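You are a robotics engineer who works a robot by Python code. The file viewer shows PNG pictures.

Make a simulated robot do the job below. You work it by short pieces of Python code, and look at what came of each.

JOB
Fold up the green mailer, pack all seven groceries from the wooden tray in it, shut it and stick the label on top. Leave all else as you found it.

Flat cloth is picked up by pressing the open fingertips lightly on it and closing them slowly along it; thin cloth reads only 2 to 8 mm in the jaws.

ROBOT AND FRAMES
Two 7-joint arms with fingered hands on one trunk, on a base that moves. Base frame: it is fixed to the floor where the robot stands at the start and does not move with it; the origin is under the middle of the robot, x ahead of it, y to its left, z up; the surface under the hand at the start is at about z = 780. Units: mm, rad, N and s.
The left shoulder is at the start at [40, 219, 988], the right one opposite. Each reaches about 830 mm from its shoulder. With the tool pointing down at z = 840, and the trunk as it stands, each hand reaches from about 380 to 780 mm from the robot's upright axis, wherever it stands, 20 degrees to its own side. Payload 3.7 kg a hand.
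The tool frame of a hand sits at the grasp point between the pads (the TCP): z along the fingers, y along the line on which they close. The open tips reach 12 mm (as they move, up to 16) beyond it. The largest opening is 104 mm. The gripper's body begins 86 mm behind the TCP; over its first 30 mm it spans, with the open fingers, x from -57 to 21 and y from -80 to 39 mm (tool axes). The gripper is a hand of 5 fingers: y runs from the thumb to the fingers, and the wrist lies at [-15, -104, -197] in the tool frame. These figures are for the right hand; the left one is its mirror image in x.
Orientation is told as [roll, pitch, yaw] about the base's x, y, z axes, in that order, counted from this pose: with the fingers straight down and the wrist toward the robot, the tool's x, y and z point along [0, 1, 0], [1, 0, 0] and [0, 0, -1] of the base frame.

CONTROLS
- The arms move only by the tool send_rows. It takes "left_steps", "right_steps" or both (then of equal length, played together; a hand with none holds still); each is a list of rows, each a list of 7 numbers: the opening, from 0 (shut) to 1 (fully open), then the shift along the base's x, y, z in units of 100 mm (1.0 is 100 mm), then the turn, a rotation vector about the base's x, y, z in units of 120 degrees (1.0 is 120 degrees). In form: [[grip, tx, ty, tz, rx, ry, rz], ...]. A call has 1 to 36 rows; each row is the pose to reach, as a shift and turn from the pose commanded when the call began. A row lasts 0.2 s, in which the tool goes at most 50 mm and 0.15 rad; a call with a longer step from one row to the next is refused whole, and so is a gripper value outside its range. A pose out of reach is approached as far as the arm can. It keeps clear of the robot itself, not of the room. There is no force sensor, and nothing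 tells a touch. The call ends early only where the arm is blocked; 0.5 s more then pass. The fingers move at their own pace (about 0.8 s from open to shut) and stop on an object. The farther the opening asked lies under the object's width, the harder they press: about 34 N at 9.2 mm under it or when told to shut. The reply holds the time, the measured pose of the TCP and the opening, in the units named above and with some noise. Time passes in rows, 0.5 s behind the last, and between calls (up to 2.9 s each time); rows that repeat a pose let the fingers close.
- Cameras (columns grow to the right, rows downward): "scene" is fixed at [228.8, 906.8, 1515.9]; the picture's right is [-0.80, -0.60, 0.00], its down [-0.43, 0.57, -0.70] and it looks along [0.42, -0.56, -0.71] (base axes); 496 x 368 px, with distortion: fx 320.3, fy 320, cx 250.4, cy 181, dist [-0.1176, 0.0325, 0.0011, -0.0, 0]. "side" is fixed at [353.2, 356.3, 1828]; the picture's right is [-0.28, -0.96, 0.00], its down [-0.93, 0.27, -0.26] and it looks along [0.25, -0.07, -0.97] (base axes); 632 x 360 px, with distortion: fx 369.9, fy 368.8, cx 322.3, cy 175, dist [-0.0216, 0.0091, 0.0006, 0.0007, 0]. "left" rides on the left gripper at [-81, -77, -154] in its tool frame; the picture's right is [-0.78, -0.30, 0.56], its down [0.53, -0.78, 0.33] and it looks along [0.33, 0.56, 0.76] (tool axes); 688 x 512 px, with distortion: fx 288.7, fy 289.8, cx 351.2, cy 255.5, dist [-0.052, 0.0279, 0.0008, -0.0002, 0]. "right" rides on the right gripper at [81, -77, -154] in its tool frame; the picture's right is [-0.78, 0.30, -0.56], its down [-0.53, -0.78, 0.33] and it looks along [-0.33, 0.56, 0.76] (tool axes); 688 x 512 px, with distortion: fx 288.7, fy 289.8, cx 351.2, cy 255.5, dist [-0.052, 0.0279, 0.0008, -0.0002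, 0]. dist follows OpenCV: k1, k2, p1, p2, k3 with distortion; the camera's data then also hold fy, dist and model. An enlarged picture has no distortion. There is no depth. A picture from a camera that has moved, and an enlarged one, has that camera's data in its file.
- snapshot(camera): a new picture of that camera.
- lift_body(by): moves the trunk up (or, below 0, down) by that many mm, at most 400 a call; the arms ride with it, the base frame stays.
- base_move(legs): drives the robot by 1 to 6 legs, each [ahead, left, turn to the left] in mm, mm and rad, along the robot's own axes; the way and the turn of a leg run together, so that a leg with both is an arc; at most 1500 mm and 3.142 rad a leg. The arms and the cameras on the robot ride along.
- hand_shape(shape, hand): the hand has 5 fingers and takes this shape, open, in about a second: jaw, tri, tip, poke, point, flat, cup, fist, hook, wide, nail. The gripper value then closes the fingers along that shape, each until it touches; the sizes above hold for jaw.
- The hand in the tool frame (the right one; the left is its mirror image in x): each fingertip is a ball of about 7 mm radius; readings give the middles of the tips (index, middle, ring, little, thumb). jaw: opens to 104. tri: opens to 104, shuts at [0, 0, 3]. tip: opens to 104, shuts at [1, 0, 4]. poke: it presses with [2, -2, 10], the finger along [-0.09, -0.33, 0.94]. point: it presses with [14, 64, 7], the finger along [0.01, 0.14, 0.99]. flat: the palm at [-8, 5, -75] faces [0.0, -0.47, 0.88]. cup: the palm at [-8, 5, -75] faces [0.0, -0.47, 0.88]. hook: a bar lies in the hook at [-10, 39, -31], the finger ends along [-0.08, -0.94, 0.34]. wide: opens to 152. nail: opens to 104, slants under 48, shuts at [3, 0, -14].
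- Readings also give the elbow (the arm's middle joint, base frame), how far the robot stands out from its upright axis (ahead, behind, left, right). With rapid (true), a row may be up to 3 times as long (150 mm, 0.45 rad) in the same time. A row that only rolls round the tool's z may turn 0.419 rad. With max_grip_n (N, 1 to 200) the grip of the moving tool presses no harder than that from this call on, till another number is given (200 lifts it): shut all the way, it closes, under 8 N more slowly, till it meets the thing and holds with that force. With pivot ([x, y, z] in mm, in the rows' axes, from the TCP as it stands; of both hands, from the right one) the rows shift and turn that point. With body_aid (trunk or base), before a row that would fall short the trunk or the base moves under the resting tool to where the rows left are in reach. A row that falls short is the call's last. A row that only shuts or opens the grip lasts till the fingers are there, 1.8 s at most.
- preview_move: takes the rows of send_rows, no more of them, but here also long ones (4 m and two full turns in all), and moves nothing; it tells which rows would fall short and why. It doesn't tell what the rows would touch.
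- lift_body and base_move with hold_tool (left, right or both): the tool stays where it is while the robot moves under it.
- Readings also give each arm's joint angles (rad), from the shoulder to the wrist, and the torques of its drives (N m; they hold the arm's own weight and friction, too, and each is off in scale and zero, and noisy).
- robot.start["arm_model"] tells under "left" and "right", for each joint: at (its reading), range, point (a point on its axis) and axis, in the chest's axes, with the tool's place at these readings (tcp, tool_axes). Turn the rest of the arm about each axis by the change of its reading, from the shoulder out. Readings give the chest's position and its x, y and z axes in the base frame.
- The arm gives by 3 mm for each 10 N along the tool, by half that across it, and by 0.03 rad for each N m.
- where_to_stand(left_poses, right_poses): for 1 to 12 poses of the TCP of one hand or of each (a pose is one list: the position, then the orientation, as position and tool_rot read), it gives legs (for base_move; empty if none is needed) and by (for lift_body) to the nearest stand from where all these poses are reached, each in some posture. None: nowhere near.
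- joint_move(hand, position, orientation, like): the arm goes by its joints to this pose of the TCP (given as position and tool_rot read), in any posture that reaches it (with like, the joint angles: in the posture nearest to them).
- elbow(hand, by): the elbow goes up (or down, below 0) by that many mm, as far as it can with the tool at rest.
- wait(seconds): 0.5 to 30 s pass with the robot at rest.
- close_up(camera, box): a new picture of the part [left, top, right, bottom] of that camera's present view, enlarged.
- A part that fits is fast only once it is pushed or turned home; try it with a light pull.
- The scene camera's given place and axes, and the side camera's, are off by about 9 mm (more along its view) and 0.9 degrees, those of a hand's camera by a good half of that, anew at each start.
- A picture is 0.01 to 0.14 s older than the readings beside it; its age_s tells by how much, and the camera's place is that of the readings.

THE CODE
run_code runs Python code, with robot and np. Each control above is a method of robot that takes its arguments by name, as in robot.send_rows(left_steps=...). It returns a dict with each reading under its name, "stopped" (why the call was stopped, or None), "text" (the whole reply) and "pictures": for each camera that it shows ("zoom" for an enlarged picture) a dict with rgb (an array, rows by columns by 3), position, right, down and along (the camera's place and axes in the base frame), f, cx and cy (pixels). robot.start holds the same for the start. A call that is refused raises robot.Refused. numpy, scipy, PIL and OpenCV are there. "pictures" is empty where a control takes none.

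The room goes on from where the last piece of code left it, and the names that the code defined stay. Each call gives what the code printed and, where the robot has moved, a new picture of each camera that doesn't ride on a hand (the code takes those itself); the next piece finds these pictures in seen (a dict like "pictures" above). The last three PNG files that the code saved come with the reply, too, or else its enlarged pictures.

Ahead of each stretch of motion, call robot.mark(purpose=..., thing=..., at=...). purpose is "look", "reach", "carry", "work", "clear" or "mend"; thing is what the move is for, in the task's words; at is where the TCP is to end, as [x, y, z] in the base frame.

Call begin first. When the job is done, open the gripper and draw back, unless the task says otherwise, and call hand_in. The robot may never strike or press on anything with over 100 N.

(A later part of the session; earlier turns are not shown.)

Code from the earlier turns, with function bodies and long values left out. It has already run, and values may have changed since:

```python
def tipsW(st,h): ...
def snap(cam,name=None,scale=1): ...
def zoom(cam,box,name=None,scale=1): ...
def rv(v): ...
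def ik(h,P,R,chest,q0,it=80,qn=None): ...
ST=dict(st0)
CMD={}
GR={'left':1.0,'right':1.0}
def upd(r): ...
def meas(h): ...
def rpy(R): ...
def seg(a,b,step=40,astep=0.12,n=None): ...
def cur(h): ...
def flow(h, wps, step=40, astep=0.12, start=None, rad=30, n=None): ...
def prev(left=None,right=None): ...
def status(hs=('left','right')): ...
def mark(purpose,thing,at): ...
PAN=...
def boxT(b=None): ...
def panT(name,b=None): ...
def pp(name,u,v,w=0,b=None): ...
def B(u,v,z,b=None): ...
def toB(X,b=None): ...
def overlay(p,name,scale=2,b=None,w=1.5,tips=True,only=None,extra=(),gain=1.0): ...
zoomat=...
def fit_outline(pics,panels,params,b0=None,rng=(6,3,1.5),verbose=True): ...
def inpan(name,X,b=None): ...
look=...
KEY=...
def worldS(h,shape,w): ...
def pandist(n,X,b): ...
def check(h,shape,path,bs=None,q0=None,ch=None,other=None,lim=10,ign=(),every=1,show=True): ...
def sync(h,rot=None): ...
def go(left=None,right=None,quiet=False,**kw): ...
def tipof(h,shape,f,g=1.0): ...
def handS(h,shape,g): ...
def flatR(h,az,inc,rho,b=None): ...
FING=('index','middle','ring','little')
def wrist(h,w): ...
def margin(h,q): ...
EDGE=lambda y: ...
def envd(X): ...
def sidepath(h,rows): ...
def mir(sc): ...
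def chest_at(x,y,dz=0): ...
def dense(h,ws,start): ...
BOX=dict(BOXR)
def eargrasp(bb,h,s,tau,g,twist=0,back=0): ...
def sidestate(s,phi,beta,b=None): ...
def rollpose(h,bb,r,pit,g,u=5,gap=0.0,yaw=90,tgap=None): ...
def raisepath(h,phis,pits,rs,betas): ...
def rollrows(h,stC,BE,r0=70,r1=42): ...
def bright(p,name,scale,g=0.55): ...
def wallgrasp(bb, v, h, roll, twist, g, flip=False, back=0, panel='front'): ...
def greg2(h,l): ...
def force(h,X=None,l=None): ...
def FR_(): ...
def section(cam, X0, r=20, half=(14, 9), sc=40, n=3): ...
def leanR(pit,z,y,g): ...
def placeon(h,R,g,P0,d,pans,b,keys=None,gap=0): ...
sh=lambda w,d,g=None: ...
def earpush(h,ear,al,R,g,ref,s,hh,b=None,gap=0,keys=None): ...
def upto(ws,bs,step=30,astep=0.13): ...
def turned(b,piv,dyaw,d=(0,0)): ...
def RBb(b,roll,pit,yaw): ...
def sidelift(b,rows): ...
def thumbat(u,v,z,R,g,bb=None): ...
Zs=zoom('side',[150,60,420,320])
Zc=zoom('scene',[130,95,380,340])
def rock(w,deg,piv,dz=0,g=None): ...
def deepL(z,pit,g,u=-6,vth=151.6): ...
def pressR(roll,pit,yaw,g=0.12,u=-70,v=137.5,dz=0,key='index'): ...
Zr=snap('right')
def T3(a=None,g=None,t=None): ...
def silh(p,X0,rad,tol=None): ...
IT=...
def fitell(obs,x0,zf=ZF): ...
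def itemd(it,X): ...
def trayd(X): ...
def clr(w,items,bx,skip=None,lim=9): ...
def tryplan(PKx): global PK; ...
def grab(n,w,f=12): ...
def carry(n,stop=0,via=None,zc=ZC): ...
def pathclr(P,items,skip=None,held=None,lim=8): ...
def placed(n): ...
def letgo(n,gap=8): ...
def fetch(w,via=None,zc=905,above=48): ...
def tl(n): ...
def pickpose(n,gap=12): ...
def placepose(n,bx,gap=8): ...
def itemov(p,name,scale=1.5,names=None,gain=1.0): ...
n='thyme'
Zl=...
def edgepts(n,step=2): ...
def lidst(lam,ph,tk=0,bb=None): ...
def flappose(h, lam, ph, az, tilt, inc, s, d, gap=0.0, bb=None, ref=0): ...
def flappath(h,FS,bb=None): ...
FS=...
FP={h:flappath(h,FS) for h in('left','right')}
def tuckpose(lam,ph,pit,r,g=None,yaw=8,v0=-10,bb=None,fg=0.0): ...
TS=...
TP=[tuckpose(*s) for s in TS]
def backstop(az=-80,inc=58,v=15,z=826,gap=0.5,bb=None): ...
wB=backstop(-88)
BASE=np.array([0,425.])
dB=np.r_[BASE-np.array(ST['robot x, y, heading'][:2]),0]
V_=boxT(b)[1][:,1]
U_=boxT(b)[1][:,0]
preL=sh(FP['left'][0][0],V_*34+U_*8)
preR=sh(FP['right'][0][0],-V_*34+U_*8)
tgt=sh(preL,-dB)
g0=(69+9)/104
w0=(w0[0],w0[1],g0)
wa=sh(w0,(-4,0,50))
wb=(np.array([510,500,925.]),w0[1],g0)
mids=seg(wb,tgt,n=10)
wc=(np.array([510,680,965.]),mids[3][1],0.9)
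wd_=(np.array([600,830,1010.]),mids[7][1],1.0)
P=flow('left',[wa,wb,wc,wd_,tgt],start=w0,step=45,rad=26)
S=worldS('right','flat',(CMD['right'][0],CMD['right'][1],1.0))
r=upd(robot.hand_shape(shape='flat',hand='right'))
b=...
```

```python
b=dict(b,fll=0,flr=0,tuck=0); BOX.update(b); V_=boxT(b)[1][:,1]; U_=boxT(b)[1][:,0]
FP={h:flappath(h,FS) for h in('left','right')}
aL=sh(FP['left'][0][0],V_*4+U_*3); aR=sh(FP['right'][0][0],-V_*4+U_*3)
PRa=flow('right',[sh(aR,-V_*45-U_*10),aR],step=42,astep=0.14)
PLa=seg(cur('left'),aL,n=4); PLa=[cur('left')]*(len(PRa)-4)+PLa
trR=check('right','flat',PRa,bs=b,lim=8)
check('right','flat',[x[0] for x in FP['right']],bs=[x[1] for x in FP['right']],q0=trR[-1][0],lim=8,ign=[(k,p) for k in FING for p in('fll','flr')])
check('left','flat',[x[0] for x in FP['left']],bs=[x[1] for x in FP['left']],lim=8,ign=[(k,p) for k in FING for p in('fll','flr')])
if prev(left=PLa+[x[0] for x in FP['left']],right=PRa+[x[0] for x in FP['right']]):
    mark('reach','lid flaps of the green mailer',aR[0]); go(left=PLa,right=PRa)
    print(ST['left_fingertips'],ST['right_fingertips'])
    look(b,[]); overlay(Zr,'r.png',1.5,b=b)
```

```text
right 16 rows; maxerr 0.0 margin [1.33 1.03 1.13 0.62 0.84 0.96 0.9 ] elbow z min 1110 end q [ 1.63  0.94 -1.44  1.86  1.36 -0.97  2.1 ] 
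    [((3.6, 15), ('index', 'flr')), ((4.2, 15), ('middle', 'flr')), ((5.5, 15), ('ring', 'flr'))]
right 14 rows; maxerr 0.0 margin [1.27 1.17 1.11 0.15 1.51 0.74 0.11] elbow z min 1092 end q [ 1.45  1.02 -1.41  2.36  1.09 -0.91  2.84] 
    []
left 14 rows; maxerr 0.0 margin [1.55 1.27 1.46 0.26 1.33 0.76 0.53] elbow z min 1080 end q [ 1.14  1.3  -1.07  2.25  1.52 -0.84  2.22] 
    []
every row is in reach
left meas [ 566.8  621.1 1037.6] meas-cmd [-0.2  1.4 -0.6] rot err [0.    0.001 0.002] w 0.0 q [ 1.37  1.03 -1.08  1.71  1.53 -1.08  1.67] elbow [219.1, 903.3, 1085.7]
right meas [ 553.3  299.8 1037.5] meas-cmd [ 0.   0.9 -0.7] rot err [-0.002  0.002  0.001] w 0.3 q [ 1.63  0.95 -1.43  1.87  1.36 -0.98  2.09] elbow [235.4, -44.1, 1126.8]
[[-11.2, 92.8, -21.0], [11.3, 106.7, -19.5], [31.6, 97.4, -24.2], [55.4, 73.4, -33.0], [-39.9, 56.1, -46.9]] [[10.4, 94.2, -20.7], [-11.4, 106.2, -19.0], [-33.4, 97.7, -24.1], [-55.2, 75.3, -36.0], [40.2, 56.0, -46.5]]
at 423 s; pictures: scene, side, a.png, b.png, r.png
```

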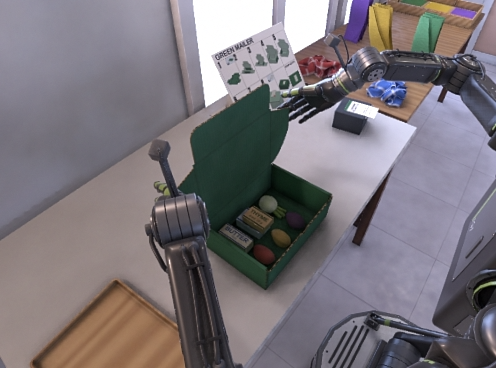

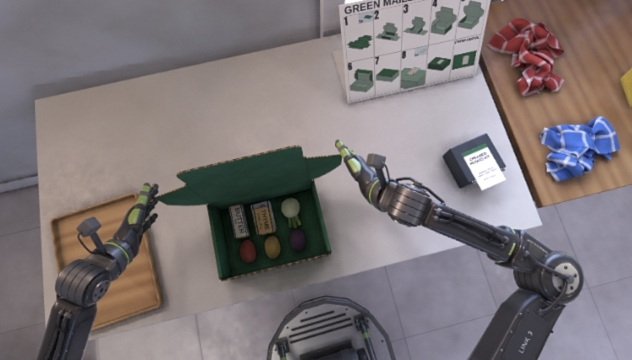

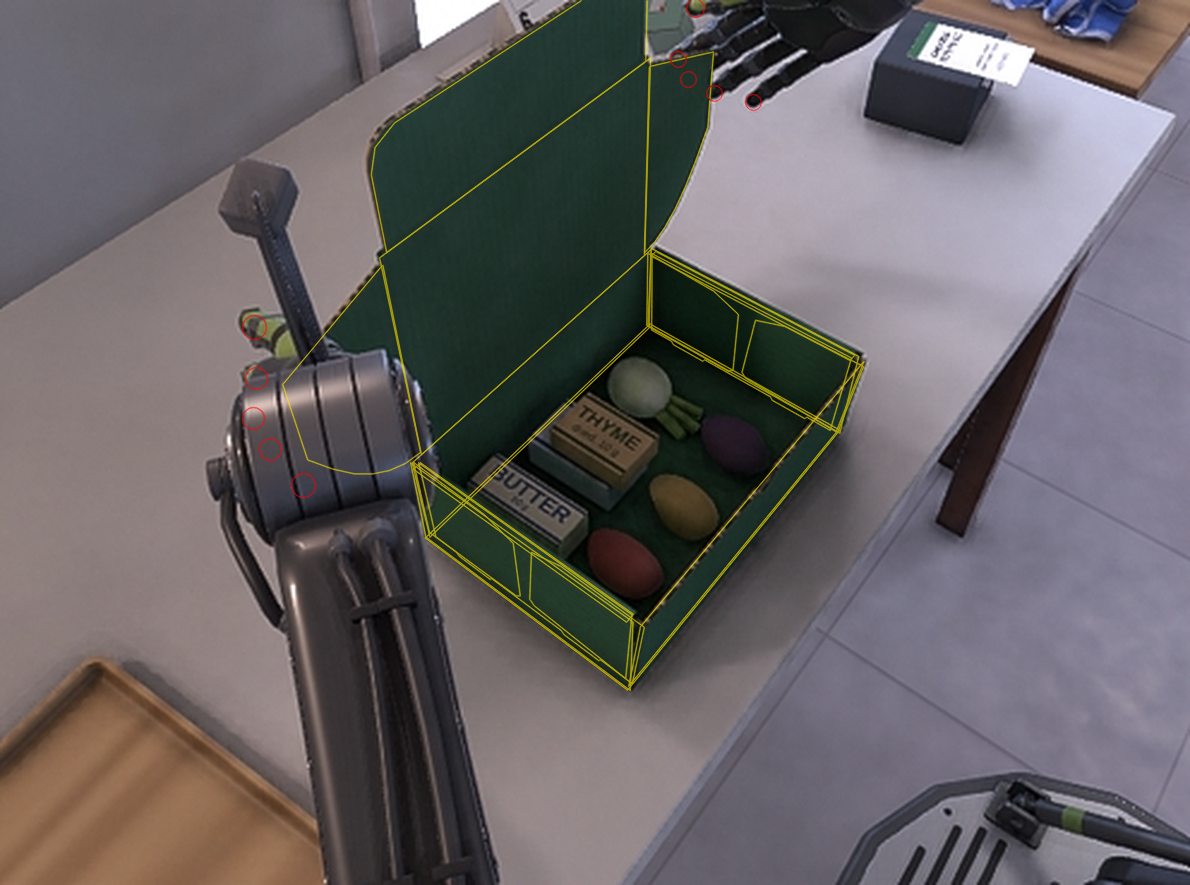

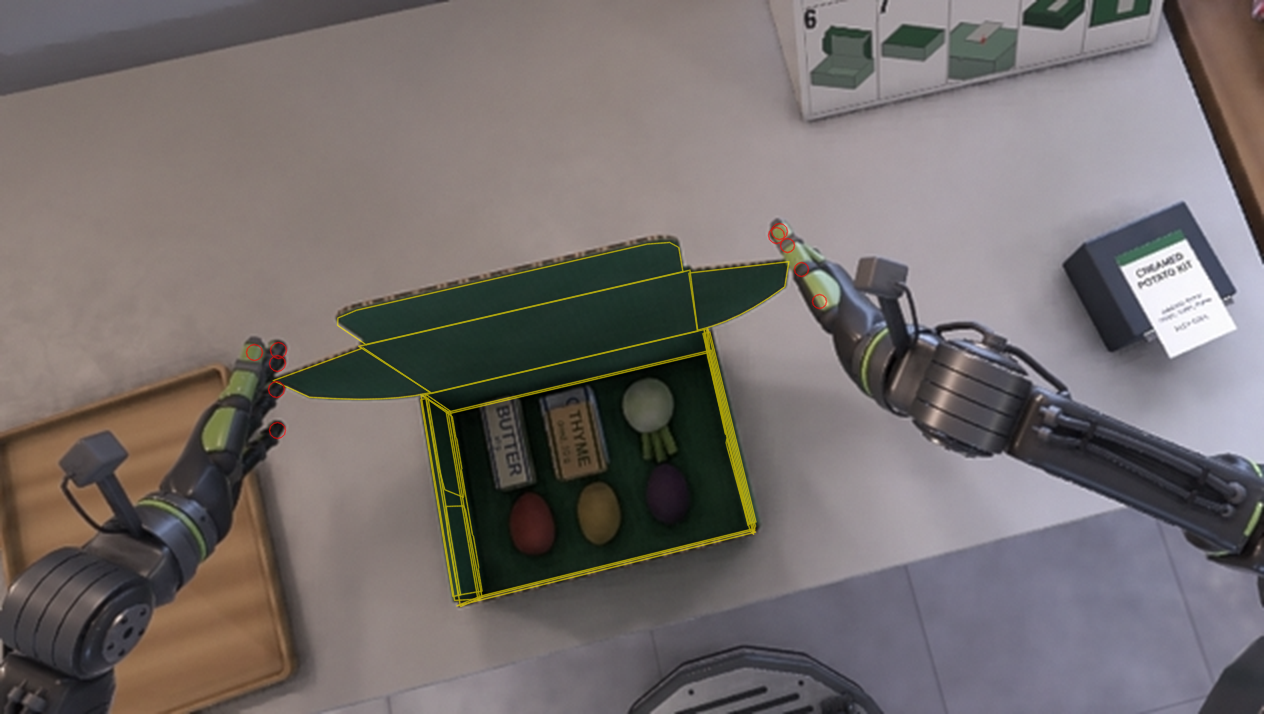

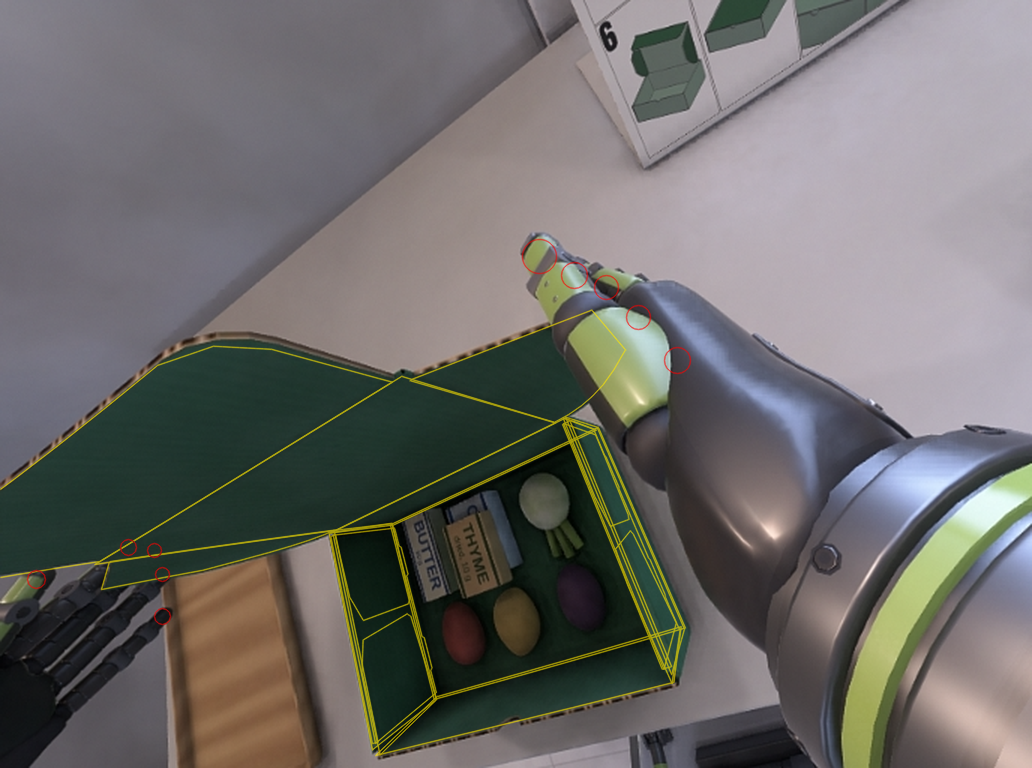

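```python
import inspect
for h in ('left','right'):
    print(h,[ (np.round(w[0]).tolist()) for w,bq in FP[h]])
    print(np.round(cur(h)[0],1))
print(PAN)
status()
```

```text
left [[564.0, 616.0, 1038.0], [546.0, 616.0, 1038.0], [529.0, 611.0, 1036.0], [516.0, 601.0, 1034.0], [503.0, 588.0, 1033.0], [493.0, 573.0, 1036.0], [487.0, 558.0, 1041.0], [484.0, 546.0, 1047.0], [487.0, 539.0, 1056.0], [486.0, 535.0, 1058.0], [469.0, 542.0, 1050.0], [451.0, 549.0, 1037.0], [437.0, 555.0, 1020.0], [428.0, 558.0, 999.0]]
[ 567.   619.7 1038.2]
right [[550.0, 303.0, 1038.0], [532.0, 305.0, 1038.0], [516.0, 311.0, 1036.0], [504.0, 322.0, 1034.0], [493.0, 336.0, 1033.0], [484.0, 352.0, 1036.0], [478.0, 367.0, 1041.0], [477.0, 379.0, 1047.0], [481.0, 386.0, 1056.0], [480.0, 390.0, 1058.0], [462.0, 385.0, 1050.0], [444.0, 380.0, 1037.0], [429.0, 375.0, 1020.0], [420.0, 372.0, 999.0]]
[ 553.3  298.9 1038.2]
{'floor': (None, None, None, [(-96.7, -143), (96.7, -143), (96.7, 143), (-96.7, 143)]), 'front': ('floor', (-96.7, 0), (0, 1), [(-96.7, -139.7), (-189.5, -140.5), (-189.5, 140.5), (-96.7, 139.7)]), 'back': ('floor', (96.7, 0), (0, -1), [(96.7, -139.7), (190, -140.5), (190, 140.5), (96.7, 139.7)]), 'lid': ('back', (190, 0), (0, -1), [(190, -131.5), (380, -132.7), (380, 132.7), (190, 131.5)]), 'tuck': ('lid', (380, 0), (0, -1), [(380, -127), (438, -127), (453, -121), (460, -105), (460, 105), (453, 121), (438, 127), (380, 127)]), 'ebl': ('back', (0, 139.7), (1, 0), [(100, 139.7), (187, 139.7), (183, 207.3), (171.8, 232.3), (104.5, 232.3), (100, 228)]), 'efl': ('front', (0, 139.7), (1, 0), [(-100, 139.7), (-187, 139.7), (-183, 207.3), (-171.8, 232.3), (-104.5, 232.3), (-100, 228)]), 'fll': ('lid', (0, 131.5), (1, 0), [(193, 131.5), (195.3, 146), (202, 160), (212.5, 173.5), (227, 187),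 (247, 201), (272, 215.7), (343, 216), (373, 133), (373, 131.5)]), 'outl': ('floor', (0, 143), (1, 0), [(-97.8, 143), (97.8, 143), (97.8, 237), (-97.8, 237)]), 'spl': ('outl', (0, 236), (1, 0), [(-94, 236), (94, 236), (94, 243), (-94, 243)]), 'inl': ('spl', (0, 243), (1, 0), [(-94, 243), (94, 243), (90.8, 334), (69, 334), (67, 337), (35.5, 337), (33.5, 334), (-33.5, 334), (-35.5, 337), (-67, 337), (-69, 334), (-90.8, 334)]), 'ebr': ('back', (0, -139.7), (-1, 0), [(100, -139.7), (187, -139.7), (183, -207.3), (171.8, -232.3), (104.5, -232.3), (100, -228)]), 'efr': ('front', (0, -139.7), (-1, 0), [(-100, -139.7), (-187, -139.7), (-183, -207.3), (-171.8, -232.3), (-104.5, -232.3), (-100, -228)]), 'flr': ('lid', (0, -131.5), (-1, 0), [(193, -131.5), (195.3, -146), (202, -160), (212.5, -173.5), (227, -187), (247, -201), (272, -215.7), (343, -216), (373, -133), (373, -131.5)]), 'outr': ('floor', (0, -143), (-1, 0), [(-97.8, -143), (97.8, -143), (97.8, -237), (-97.8, -237)]), 'spr': ('outr', (0, -236), (-1, 0), [(-94, -236), (94, -236), (94, -243), (-94, -243)]), 'inr': ('spr', (0, -243), (-1, 0), [(-94, -243), (94, -243), (90.8, -334), (69, -334), (67, -337), (35.5, -337), (33.5, -334), (-33.5, -334), (-35.5, -337), (-67, -337), (-69, -334), (-90.8, -334)])}
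left meas [ 566.8  621.1 1037.6] meas-cmd [-0.2  1.4 -0.6] rot err [0.    0.001 0.002] w 0.0 q [ 1.37  1.03 -1.08  1.71  1.53 -1.08  1.67] elbow [219.1, 903.3, 1085.7]
right meas [ 553.3  299.8 1037.5] meas-cmd [ 0.   0.9 -0.7] rot err [-0.002  0.002  0.001] w 0.3 q [ 1.63  0.95 -1.43  1.87  1.36 -0.98  2.09] elbow [235.4, -44.1, 1126.8]
at 423 s; pictures: none, as the robot has not moved
```

```python
K=KEY['flat'][1.0]
new={'index':(10.4,94.2,-20.7),'middle':(-11.4,106.2,-19),'ring':(-33.4,97.7,-24.1),'little':(-55,75,-36)}
for k,t in new.items():
    d=np.array(t)-K[k][-1]
    K[k]=[K[k][0],K[k][1]+d*0.45,K[k][2]+d*0.75,np.array(t,float)]
FP={h:flappath(h,FS,bb=b) for h in('left','right')}
for h in ('left','right'):
    print(h,[ (np.round(w[0]).tolist()) for w,bq in FP[h]])
    check(h,'flat',[w for w,bq in FP[h]],[bq for w,bq in FP[h]],lim=4)
Zr=snap('right'); Zl=snap('left'); Zc=zoom('scene',[130,60,400,330])
overlay(Zr,'a.png',1.3,b=b,only=['lid','flr','fll','tuck']); overlay(Zl,'b.png',1.3,b=b,only=['lid','flr','fll','tuck']); overlay(Zc,'c.png',2,b=b,only=['lid','flr','fll','tuck'])
```

```text
left [[562.0, 617.0, 1039.0], [544.0, 616.0, 1039.0], [527.0, 610.0, 1037.0], [515.0, 599.0, 1035.0], [503.0, 585.0, 1034.0], [493.0, 571.0, 1037.0], [486.0, 557.0, 1043.0], [484.0, 546.0, 1049.0], [487.0, 538.0, 1057.0], [486.0, 535.0, 1060.0], [468.0, 542.0, 1053.0], [450.0, 548.0, 1040.0], [436.0, 554.0, 1023.0], [427.0, 556.0, 1002.0]]
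left 14 rows; maxerr 0.0 margin [1.54 1.28 1.46 0.25 1.33 0.75 0.53] elbow z min 1079 end q [ 1.15  1.29 -1.07  2.26  1.52 -0.85  2.23] 
    [((-0.2, 11), ('index', 'fll')), ((0.6, 4), ('middle', 'fll')), ((3.3, 6), ('ring', 'fll'))]
right [[549.0, 302.0, 1039.0], [531.0, 305.0, 1039.0], [515.0, 312.0, 1037.0], [503.0, 324.0, 1035.0], [492.0, 339.0, 1034.0], [484.0, 354.0, 1037.0], [478.0, 369.0, 1043.0], [476.0, 380.0, 1049.0], [481.0, 387.0, 1057.0], [480.0, 390.0, 1060.0], [462.0, 385.0, 1053.0], [443.0, 381.0, 1040.0], [429.0, 376.0, 1023.0], [419.0, 374.0, 1002.0]]
right 14 rows; maxerr 0.0 margin [1.27 1.17 1.12 0.15 1.5  0.73 0.12] elbow z min 1092 end q [ 1.45  1.02 -1.4   2.36  1.1  -0.93  2.84] 
    [((-0.2, 11), ('index', 'flr')), ((0.6, 4), ('middle', 'flr')), ((3.3, 6), ('ring', 'flr'))]
at 423 s; pictures: a.png, b.png, c.png
```

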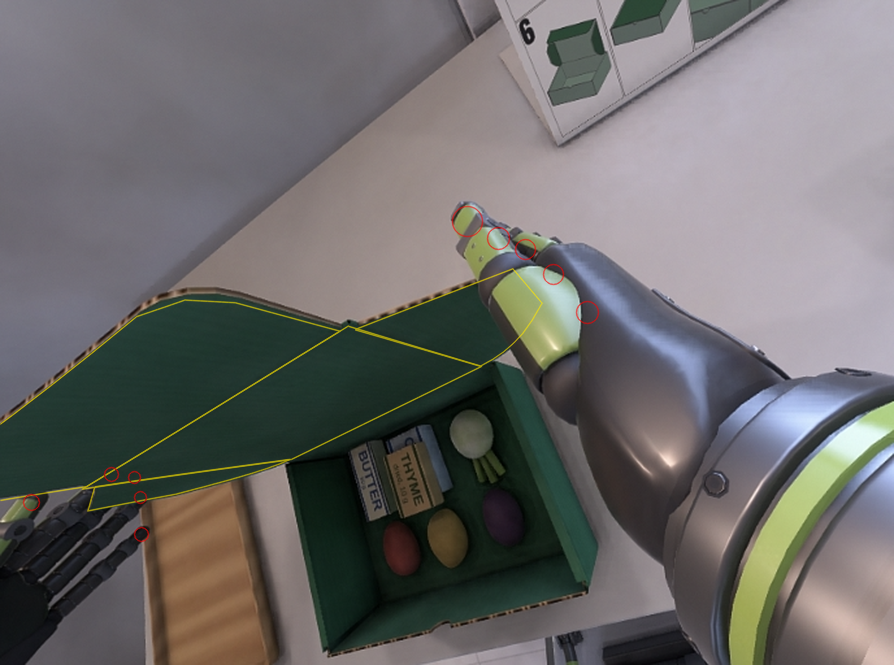

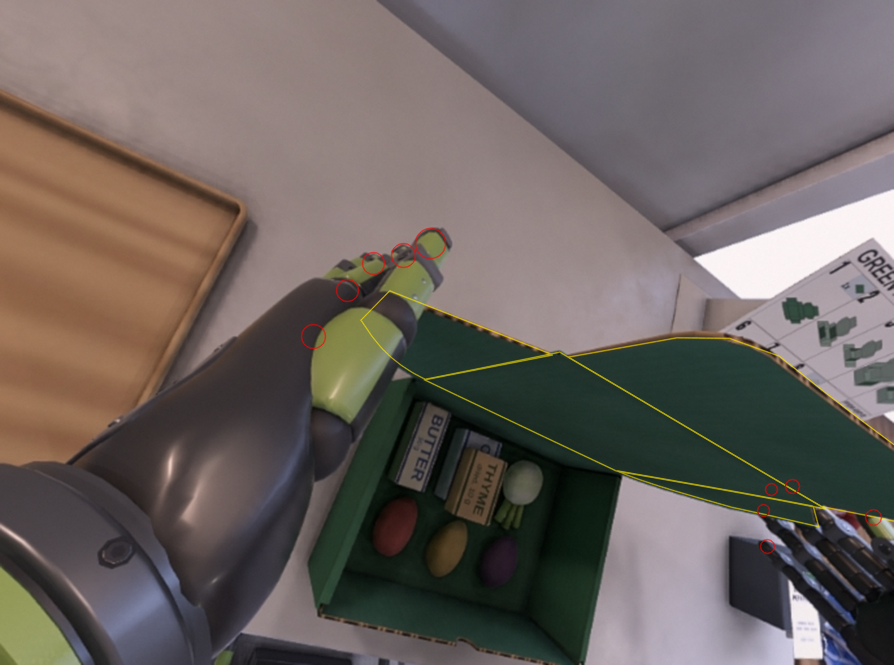

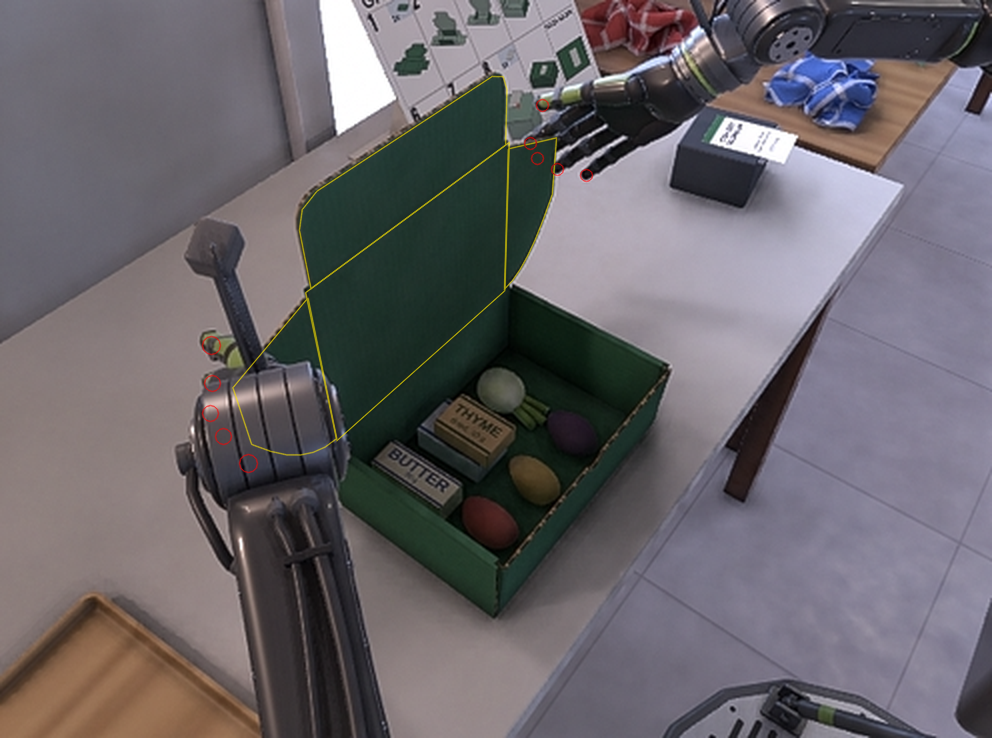

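```python
mark('work','side flaps of the lid',FP['right'][4][0][0])
pl=flow('left',[w for w,bq in FP['left'][:5]],step=12,astep=0.08,rad=8,n=10)
pr=flow('right',[w for w,bq in FP['right'][:5]],step=12,astep=0.08,rad=8,n=10)
go(pl,pr)
bq=FP['right'][4][1]
Zr=snap('right'); Zl=snap('left'); Zc=zoom('scene',[130,60,400,330]); Zs=zoom('side',[150,60,420,320])
overlay(Zr,'a.png',1.3,b=bq,only=['lid','flr','fll','tuck','front']); overlay(Zs,'b.png',1.6,b=bq,only=['lid','flr','fll','tuck','front']); overlay(Zc,'c.png',2,b=bq,only=['lid','flr','fll','tuck','front'])
```

```text
left meas [ 503.3  587.5 1034.2] meas-cmd [0.6 2.8 0.4] rot err [ 0.008 -0.005  0.008] w 0.0 q [ 1.37  1.1  -1.1   2.1   1.26 -1.18  2.21] elbow [198.5, 919.1, 1092.0]
right meas [ 492.2  336.5 1035.1] meas-cmd [ 0.1 -2.8  1.3] rot err [-0.009 -0.004 -0.009] w 0.3 q [ 1.67  0.9  -1.45  2.17  1.12 -1.21  2.64] elbow [248.0, -30.4, 1138.7]
at 426 s; pictures: scene, side, a.png, b.png, c.png
```

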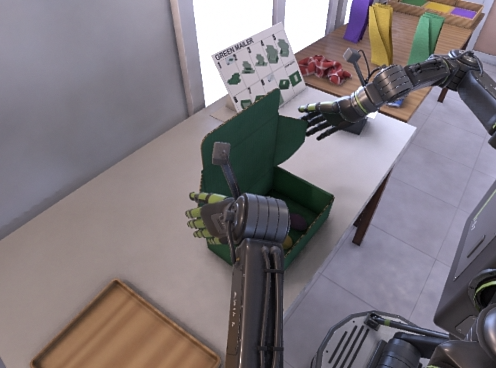

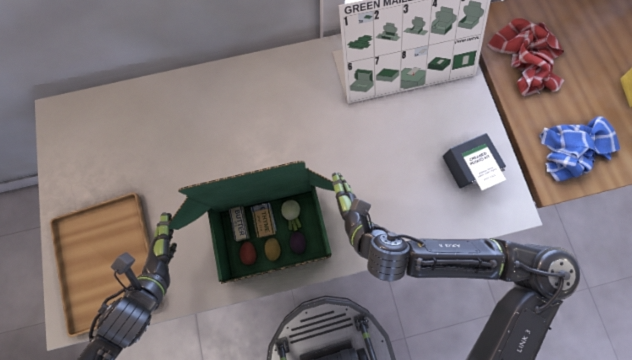

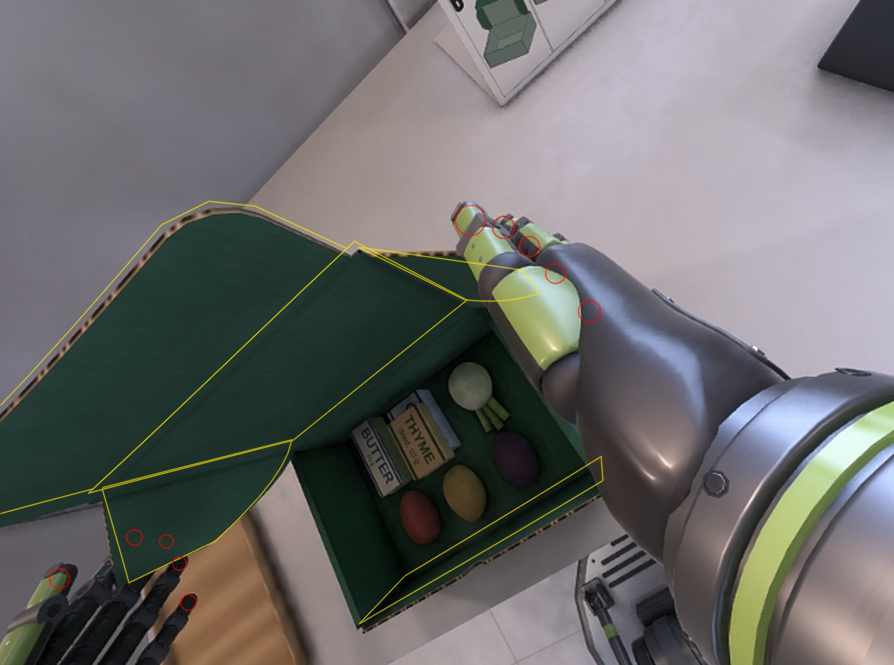

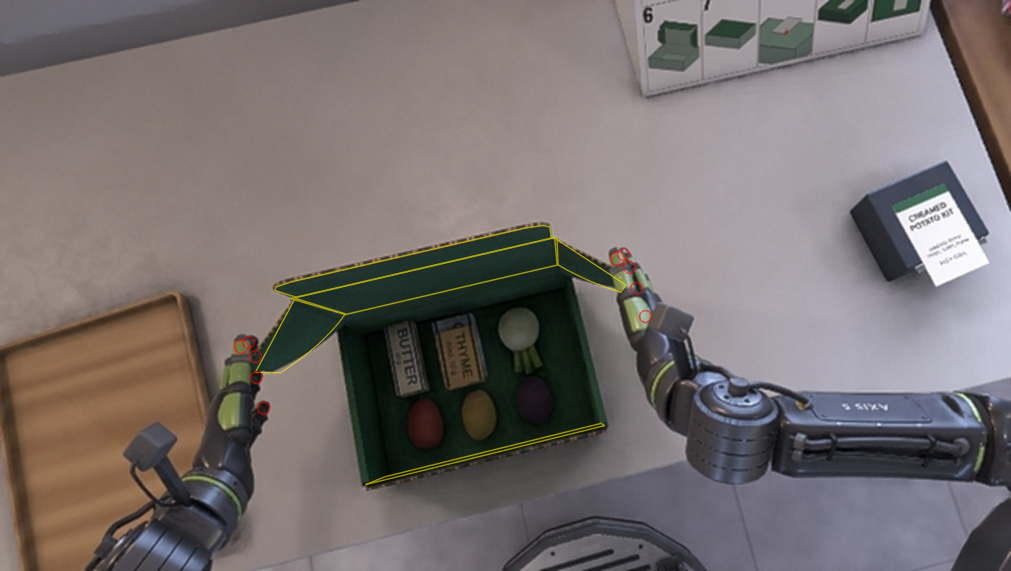

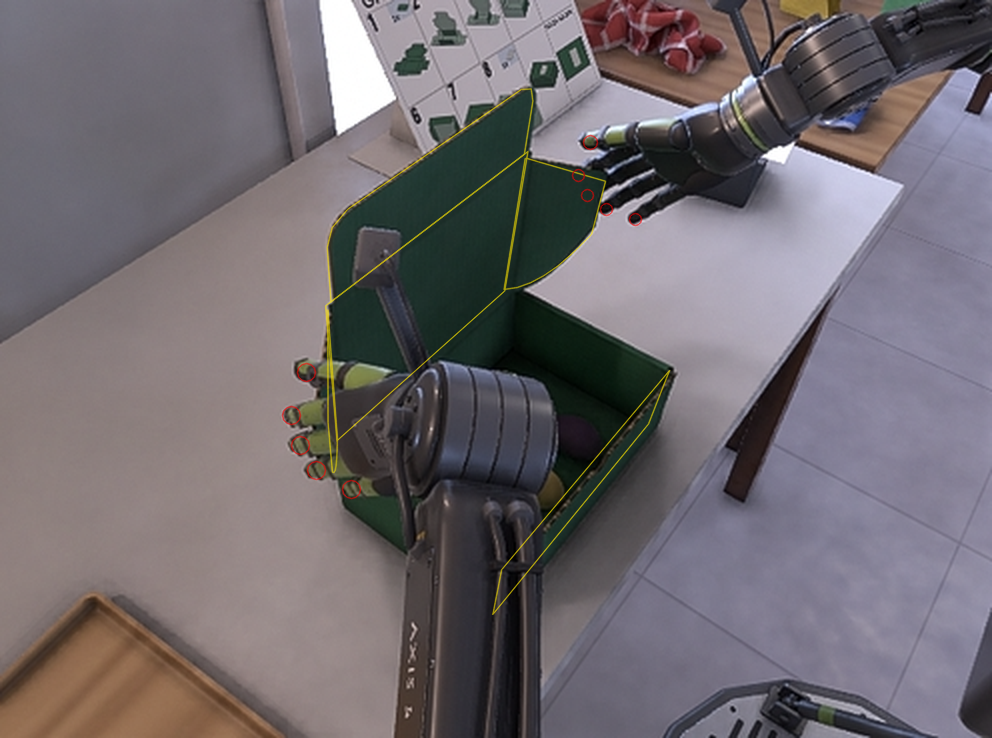

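```python
bf=fit_outline([Zs,Zc,Zr,Zl],['lid','fll','flr','tuck','outl','outr','back'],['x','y','yaw','lid','fll','flr'],bq,rng=(8,5,3,1.5))
print({k:round(bf[k],1) for k in('x','y','yaw','lid','fll','flr','back')}, round(bq['lid'],1))
for h,p in(('left','fll'),('right','flr')):
    T=tipsW(ST,h); print(h,np.round(pandist(p,np.array(T),bf)-7,1))
    R=meas(h)[1]; print(np.round((np.array(T)-meas(h)[0])@R,1))
```

```text
410 pts, med res 0.77 {'x': 500.0, 'y': 463.0, 'yaw': -2.9, 'lid': 6.7, 'fll': 39.4, 'flr': 36.1}
{'x': 500.0, 'y': 463.0, 'yaw': -2.9, 'lid': 6.7, 'fll': 39.4, 'flr': 36.1, 'back': 88.7} 7.3
left [15.2  8.6  3.8 30.9 19.7]
[[-13.3  97.4 -25.6]
 [ 11.9 105.7 -19.6]
 [ 33.5  99.2 -24.9]
 [ 55.4  73.4 -33. ]
 [-39.9  56.1 -46.9]]
right [14.1  8.3  2.8 32.1 20.1]
[[ 13.1  97.6 -24.9]
 [-11.  106.4 -20.1]
 [-33.4  97.7 -24.1]
 [-55.2  75.3 -36. ]
 [ 40.2  56.  -46.5]]
at 426 s; pictures: none, as the robot has not moved
```

```python
b.update(x=bf['x'],y=bf['y'],yaw=bf['yaw']); BOX=b
FP={h:flappath(h,FS,bb=b) for h in('left','right')}
for h in ('left','right'):
    print(h,[ (np.round(w[0]).tolist()) for w,bq in FP[h][4:]])
mark('work','side flaps of the lid',FP['right'][7][0][0])
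pl=flow('left',[w for w,bq in FP['left'][5:8]],step=12,astep=0.08,rad=8,n=7)
pr=flow('right',[w for w,bq in FP['right'][5:8]],step=12,astep=0.08,rad=8,n=7)
go(pl,pr)
bq=FP['right'][7][1]
Zr=snap('right'); Zl=snap('left'); Zc=zoom('scene',[130,60,400,330]); Zs=zoom('side',[150,60,420,320])
bf=fit_outline([Zs,Zc,Zr,Zl],['lid','fll','flr','tuck','outl','outr','back'],['x','y','yaw','lid','fll','flr'],bq,rng=(10,6,3,1.5))
ON=['lid','flr','fll','tuck','front','spl','spr']
overlay(Zr,'a.png',1.3,b=bf,only=ON); overlay(Zs,'b.png',1.6,b=bf,only=ON); overlay(Zc,'c.png',2,b=bf,only=ON)
```

```text
left [[498.0, 586.0, 1034.0], [488.0, 572.0, 1037.0], [481.0, 558.0, 1043.0], [478.0, 547.0, 1049.0], [482.0, 540.0, 1057.0], [481.0, 537.0, 1060.0], [463.0, 543.0, 1053.0], [445.0, 550.0, 1040.0], [431.0, 556.0, 1023.0], [422.0, 558.0, 1002.0]]
right [[485.0, 341.0, 1034.0], [477.0, 356.0, 1037.0], [472.0, 370.0, 1043.0], [470.0, 381.0, 1049.0], [474.0, 388.0, 1057.0], [474.0, 392.0, 1060.0], [455.0, 387.0, 1053.0], [437.0, 382.0, 1040.0], [422.0, 378.0, 1023.0], [412.0, 376.0, 1002.0]]
left meas [ 477.6  548.8 1050.1] meas-cmd [-0.7  1.6  1.2] rot err [ 0.003 -0.001 -0.001] w 0.0 q [ 1.4   1.03 -1.07  2.17  1.29 -1.26  2.44] elbow [218.5, 908.2, 1095.0]
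right meas [ 470.6  381.  1048.2] meas-cmd [ 0.6 -0.5 -0.7] rot err [-0.005  0.001 -0.004] w 0.3 q [ 1.7   0.78 -1.42  2.2   1.16 -1.29  2.88] elbow [272.7, -4.1, 1143.7]
546 pts, med res 0.68 {'x': 498.9, 'y': 462.1, 'yaw': -2.7, 'lid': 5.5, 'fll': 72.3, 'flr': 75.3}
at 428 s; pictures: scene, side, a.png, b.png, c.png
```

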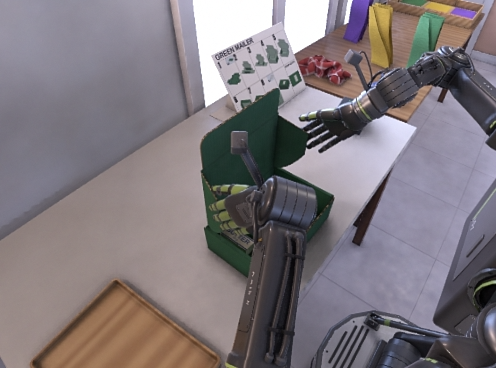

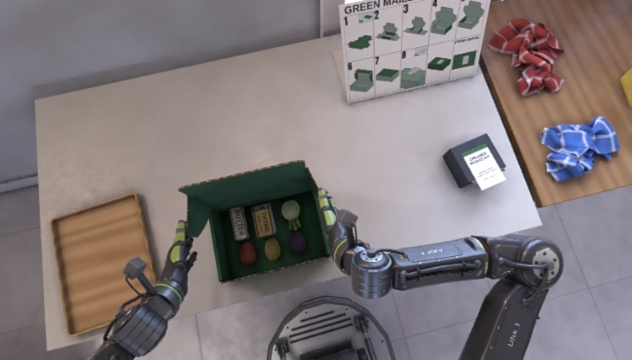

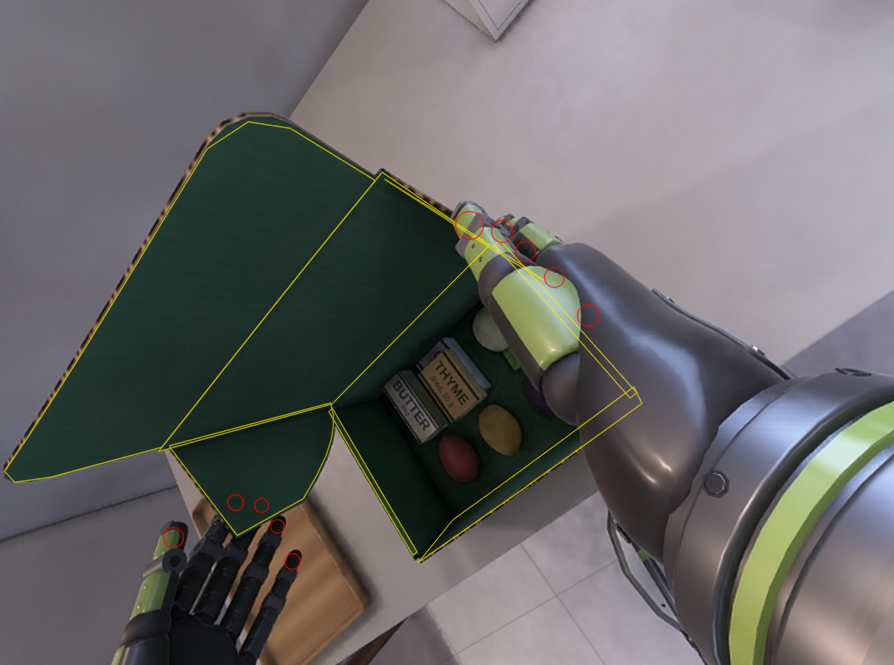

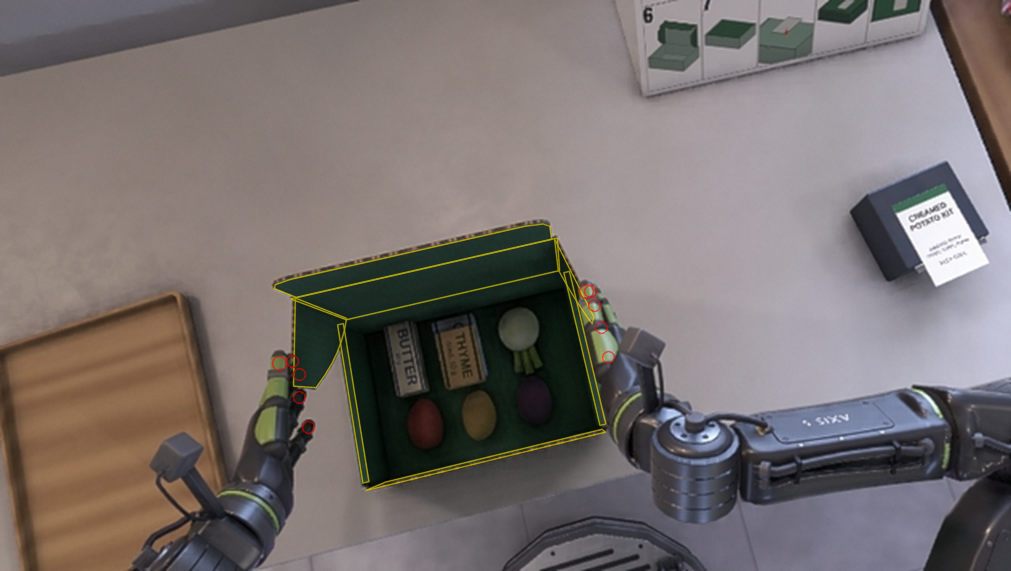

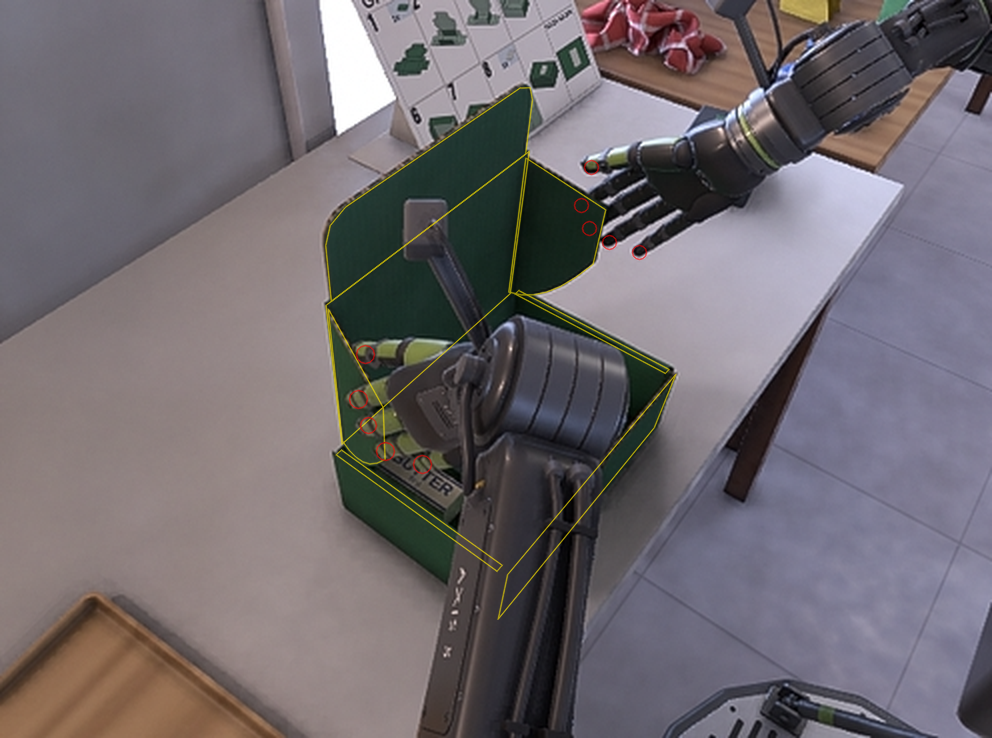

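```python
for h,p in(('left','fll'),('right','flr')):
    T=tipsW(ST,h); print(h,np.round(pandist(p,np.array(T),bf)-7,1))
    R=meas(h)[1]; print(np.round((np.array(T)-meas(h)[0])@R,1))
    print('vs',[round(toB(t,bf)[1],1) for t in T])
b.update(x=bf['x'],y=bf['y'],yaw=bf['yaw']); BOX=b
FP={h:[flappose(h,*s[:7],bb=b,ref=s[7],gap=0) for s in FS] for h in('left','right')}
for h,p in(('left','fll'),('right','flr')):
  for i in range(7,14):
    w,bq=FP[h][i]; S=worldS(h,'flat',w)
    print(h,i,np.round(w[0]),{k:round(float((pandist(p,S[k][:,:3],bq)-S[k][:,3]).min()),1) for k in FING+['thumb']},[np.round(inpan(p,S[k][-1,:3],bq)).tolist() for k in('index','middle','ring')])
```

```text
left [-1.8 -2.8  4.6 35.  25.5]
[[-11.6  96.  -23.7]
 [ 10.2 104.5 -18.8]
 [ 33.6 100.1 -25.9]
 [ 54.   73.  -33.3]
 [-39.9  56.1 -46.9]]
vs [np.float64(156.2), np.float64(158.8), np.float64(164.6), np.float64(158.1), np.float64(151.3)]
right [ 0.9 -1.2  3.6 35.1 23.5]
[[ 13.1  97.6 -24.9]
 [-10.9 105.7 -18.5]
 [-33.4  97.7 -24.1]
 [-55.2  75.3 -36. ]
 [ 40.2  56.  -46.5]]
vs [np.float64(-155.4), np.float64(-156.7), np.float64(-159.0), np.float64(-158.5), np.float64(-148.1)]
Traceback (most recent call last):
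  File "code298", line 10, in <module>
    print(h,i,np.round(w[0]),{k:round(float((pandist(p,S[k][:,:3],bq)-S[k][:,3]).min()),1) for k in FING+['thumb']},[np.round(inpan(p,S[k][-1,:3],bq)).tolist() for k in('index','middle','ring')])
                                                                                                    ~~~~^~~~~~~~~~
TypeError: can only concatenate tuple (not "list") to tuple
at 428 s; pictures: none, as the robot has not moved
```

```python
K=KEY['flat'][1.0]
new={'index':(13.0,97.4,-24.8),'middle':(-11.0,106.0,-19.2),'ring':(-33.4,98.5,-24.8),'little':(-55,75,-36)}
for k,t in new.items():
    d=np.array(t)-K[k][-1]
    K[k]=[K[k][0],K[k][1]+d*0.45,K[k][2]+d*0.75,np.array(t,float)]
FP={h:[flappose(h,*s[:7],bb=b,ref=s[7],gap=-1.0) for s in FS] for h in('left','right')}
for h,p in(('left','fll'),('right','flr')):
  print(np.round(cur(h)[0]))
  for i in range(7,14):
    w,bq=FP[h][i]; S=worldS(h,'flat',w)
    print(h,i,np.round(w[0]),{k:round(float((pandist(p,S[k][:,:3],bq)-S[k][:,3]).min()),1) for k in list(FING)+['thumb']},[np.round(inpan(p,S[k][-1,:3],bq)).tolist() for k in('index','middle','ring')])
  check(h,'flat',[w for w,bq in FP[h][7:]],[bq for w,bq in FP[h][7:]],lim=6)
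```

```text
[ 478.  547. 1049.]
left 7 [ 477.  541. 1048.] {'index': -1.2, 'middle': -1.1, 'ring': 0.8, 'little': 31.1, 'thumb': 23.5} [[332.0, 185.0, -9.0], [309.0, 198.0, -8.0], [304.0, 222.0, -6.0]]
left 8 [ 480.  533. 1057.] {'index': -1.2, 'middle': -0.8, 'ring': 0.7, 'little': 27.4, 'thumb': 25.3} [[335.0, 180.0, -7.0], [313.0, 194.0, -8.0], [308.0, 218.0, -9.0]]
left 9 [ 479.  530. 1060.] {'index': -1.2, 'middle': -0.3, 'ring': 3.2, 'little': 26.9, 'thumb': 25.3} [[336.0, 177.0, -7.0], [314.0, 192.0, -8.0], [310.0, 216.0, -12.0]]
left 10 [ 461.  536. 1052.] {'index': -1.1, 'middle': -0.5, 'ring': 3.6, 'little': 24.8, 'thumb': 18.5} [[334.0, 173.0, -7.0], [315.0, 191.0, -8.0], [315.0, 215.0, -12.0]]
left 11 [ 443.  543. 1040.] {'index': -1.1, 'middle': -1.0, 'ring': 3.7, 'little': 21.9, 'thumb': 9.9} [[331.0, 170.0, -7.0], [316.0, 191.0, -7.0], [320.0, 214.0, -12.0]]
left 12 [ 429.  550. 1022.] {'index': -0.3, 'middle': -1.0, 'ring': 3.7, 'little': 18.2, 'thumb': 4.2} [[327.0, 166.0, -8.0], [316.0, 190.0, -7.0], [324.0, 212.0, -12.0]]
left 13 [ 420.  553. 1001.] {'index': 0.2, 'middle': -1.0, 'ring': 3.4, 'little': 16.4, 'thumb': 5.6} [[322.0, 164.0, -9.0], [316.0, 189.0, -7.0], [328.0, 210.0, -12.0]]
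left 7 rows; maxerr 0.0 margin [1.57 1.27 1.49 0.22 1.35 0.74 0.51] elbow z min 1080 end q [ 1.12  1.3  -1.05  2.29  1.49 -0.85  2.26] 
    [((-1.2, 2), ('index', 'fll')), ((-1.1, 0), ('middle', 'fll')), ((0.7, 1), ('ring', 'fll')), ((4.2, 5), ('thumb', 'fll')), ((5.2, 5), ('thumb', 'lid'))]
[ 470.  381. 1049.]
right 7 [ 469.  386. 1048.] {'index': -1.2, 'middle': -1.1, 'ring': 0.8, 'little': 31.1, 'thumb': 23.5} [[332.0, -185.0, -9.0], [309.0, -198.0, -8.0], [304.0, -222.0, -6.0]]
right 8 [ 473.  393. 1057.] {'index': -1.2, 'middle': -0.8, 'ring': 0.7, 'little': 27.4, 'thumb': 25.3} [[335.0, -180.0, -7.0], [313.0, -194.0, -8.0], [308.0, -218.0, -9.0]]
right 9 [ 473.  397. 1060.] {'index': -1.2, 'middle': -0.3, 'ring': 3.2, 'little': 26.9, 'thumb': 25.3} [[336.0, -177.0, -7.0], [314.0, -192.0, -8.0], [310.0, -216.0, -12.0]]
right 10 [ 455.  392. 1052.] {'index': -1.1, 'middle': -0.5, 'ring': 3.6, 'little': 24.8, 'thumb': 18.5} [[334.0, -173.0, -7.0], [315.0, -191.0, -8.0], [315.0, -215.0, -12.0]]
right 11 [ 436.  387. 1040.] {'index': -1.1, 'middle': -1.0, 'ring': 3.7, 'little': 21.9, 'thumb': 9.9} [[331.0, -170.0, -7.0], [316.0, -191.0, -7.0], [320.0, -214.0, -12.0]]
right 12 [ 422.  382. 1022.] {'index': -0.3, 'middle': -1.0, 'ring': 3.7, 'little': 18.2, 'thumb': 4.2} [[327.0, -166.0, -8.0], [316.0, -190.0, -7.0], [324.0, -212.0, -12.0]]
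right 13 [ 412.  379. 1001.] {'index': 0.2, 'middle': -1.0, 'ring': 3.4, 'little': 16.4, 'thumb': 5.6} [[322.0, -164.0, -9.0], [316.0, -189.0, -7.0], [328.0, -210.0, -12.0]]
right 7 rows; maxerr 0.0 margin [1.27 1.15 1.14 0.12 1.68 0.72 0.07] elbow z min 1094 end q [ 1.45  1.01 -1.41  2.39  1.05 -0.94  2.89] 
    [((-1.2, 2), ('index', 'flr')), ((-1.1, 0), ('middle', 'flr')), ((0.7, 1), ('ring', 'flr')), ((4.2, 5), ('thumb', 'flr')), ((5.2, 5), ('thumb', 'lid'))]
at 428 s; pictures: none, as the robot has not moved
```

```python
mark('work','side flaps of the lid',FP['right'][9][0][0])
pl=flow('left',[w for w,bq in FP['left'][8:10]],step=12,astep=0.08,rad=6,n=5)
pr=flow('right',[w for w,bq in FP['right'][8:10]],step=12,astep=0.08,rad=6,n=5)
go(pl,pr)
def lookL(bq,params=('x','y','yaw','lid','fll','flr'),pans=('lid','fll','flr','tuck','outl','outr','back'),rng=(10,6,3,1.5),third='Zr'):
    global Zr,Zl,Zc,Zs
    Zr=snap('right'); Zl=snap('left'); Zc=zoom('scene',[130,60,400,330]); Zs=zoom('side',[150,60,420,320])
    bf=fit_outline([Zs,Zc,Zr,Zl],list(pans),list(params),bq,rng=rng)
    ON=['lid','flr','fll','tuck','front','spl','spr']
    overlay(globals()[third],'a.png',1.3,b=bf,only=ON); overlay(Zs,'b.png',1.6,b=bf,only=ON); overlay(Zc,'c.png',2,b=bf,only=ON)
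    return bf
bf=lookL(FP['right'][9][1])
for h,p in(('left','fll'),('right','flr')):
    T=tipsW(ST,h); print(h,np.round(pandist(p,np.array(T),bf)-7,1),'v',[round(float(toB(t,bf)[1]),1) for t in T])
```

```text
left meas [ 478.8  530.4 1059.2] meas-cmd [-0.2  0.6 -0.4] rot err [0.006 0.002 0.004] w 96.3 q [ 1.39  1.   -1.05  2.16  1.32 -1.24  2.51] elbow [225.1, 902.5, 1091.1]
right meas [ 472.7  397.2 1060. ] meas-cmd [-0.1  0.6  0.4] rot err [-0.004  0.002 -0.002] w 0.3 q [ 1.68  0.76 -1.38  2.18  1.17 -1.24  2.93] elbow [275.7, -3.5, 1142.9]
629 pts, med res 0.78 {'x': 499.5, 'y': 462.1, 'yaw': -2.4, 'lid': 4.4, 'fll': 92.3, 'flr': 93.2}
left [-1.2 -0.4  6.8 34.1 26.1] v [136.4, 136.7, 140.3, 134.5, 134.6]
right [-2.8 -1.7  6.  36.5 27. ] v [-133.9, -134.3, -135.6, -135.9, -133.1]
at 429 s; pictures: scene, side, a.png, b.png, c.png
```

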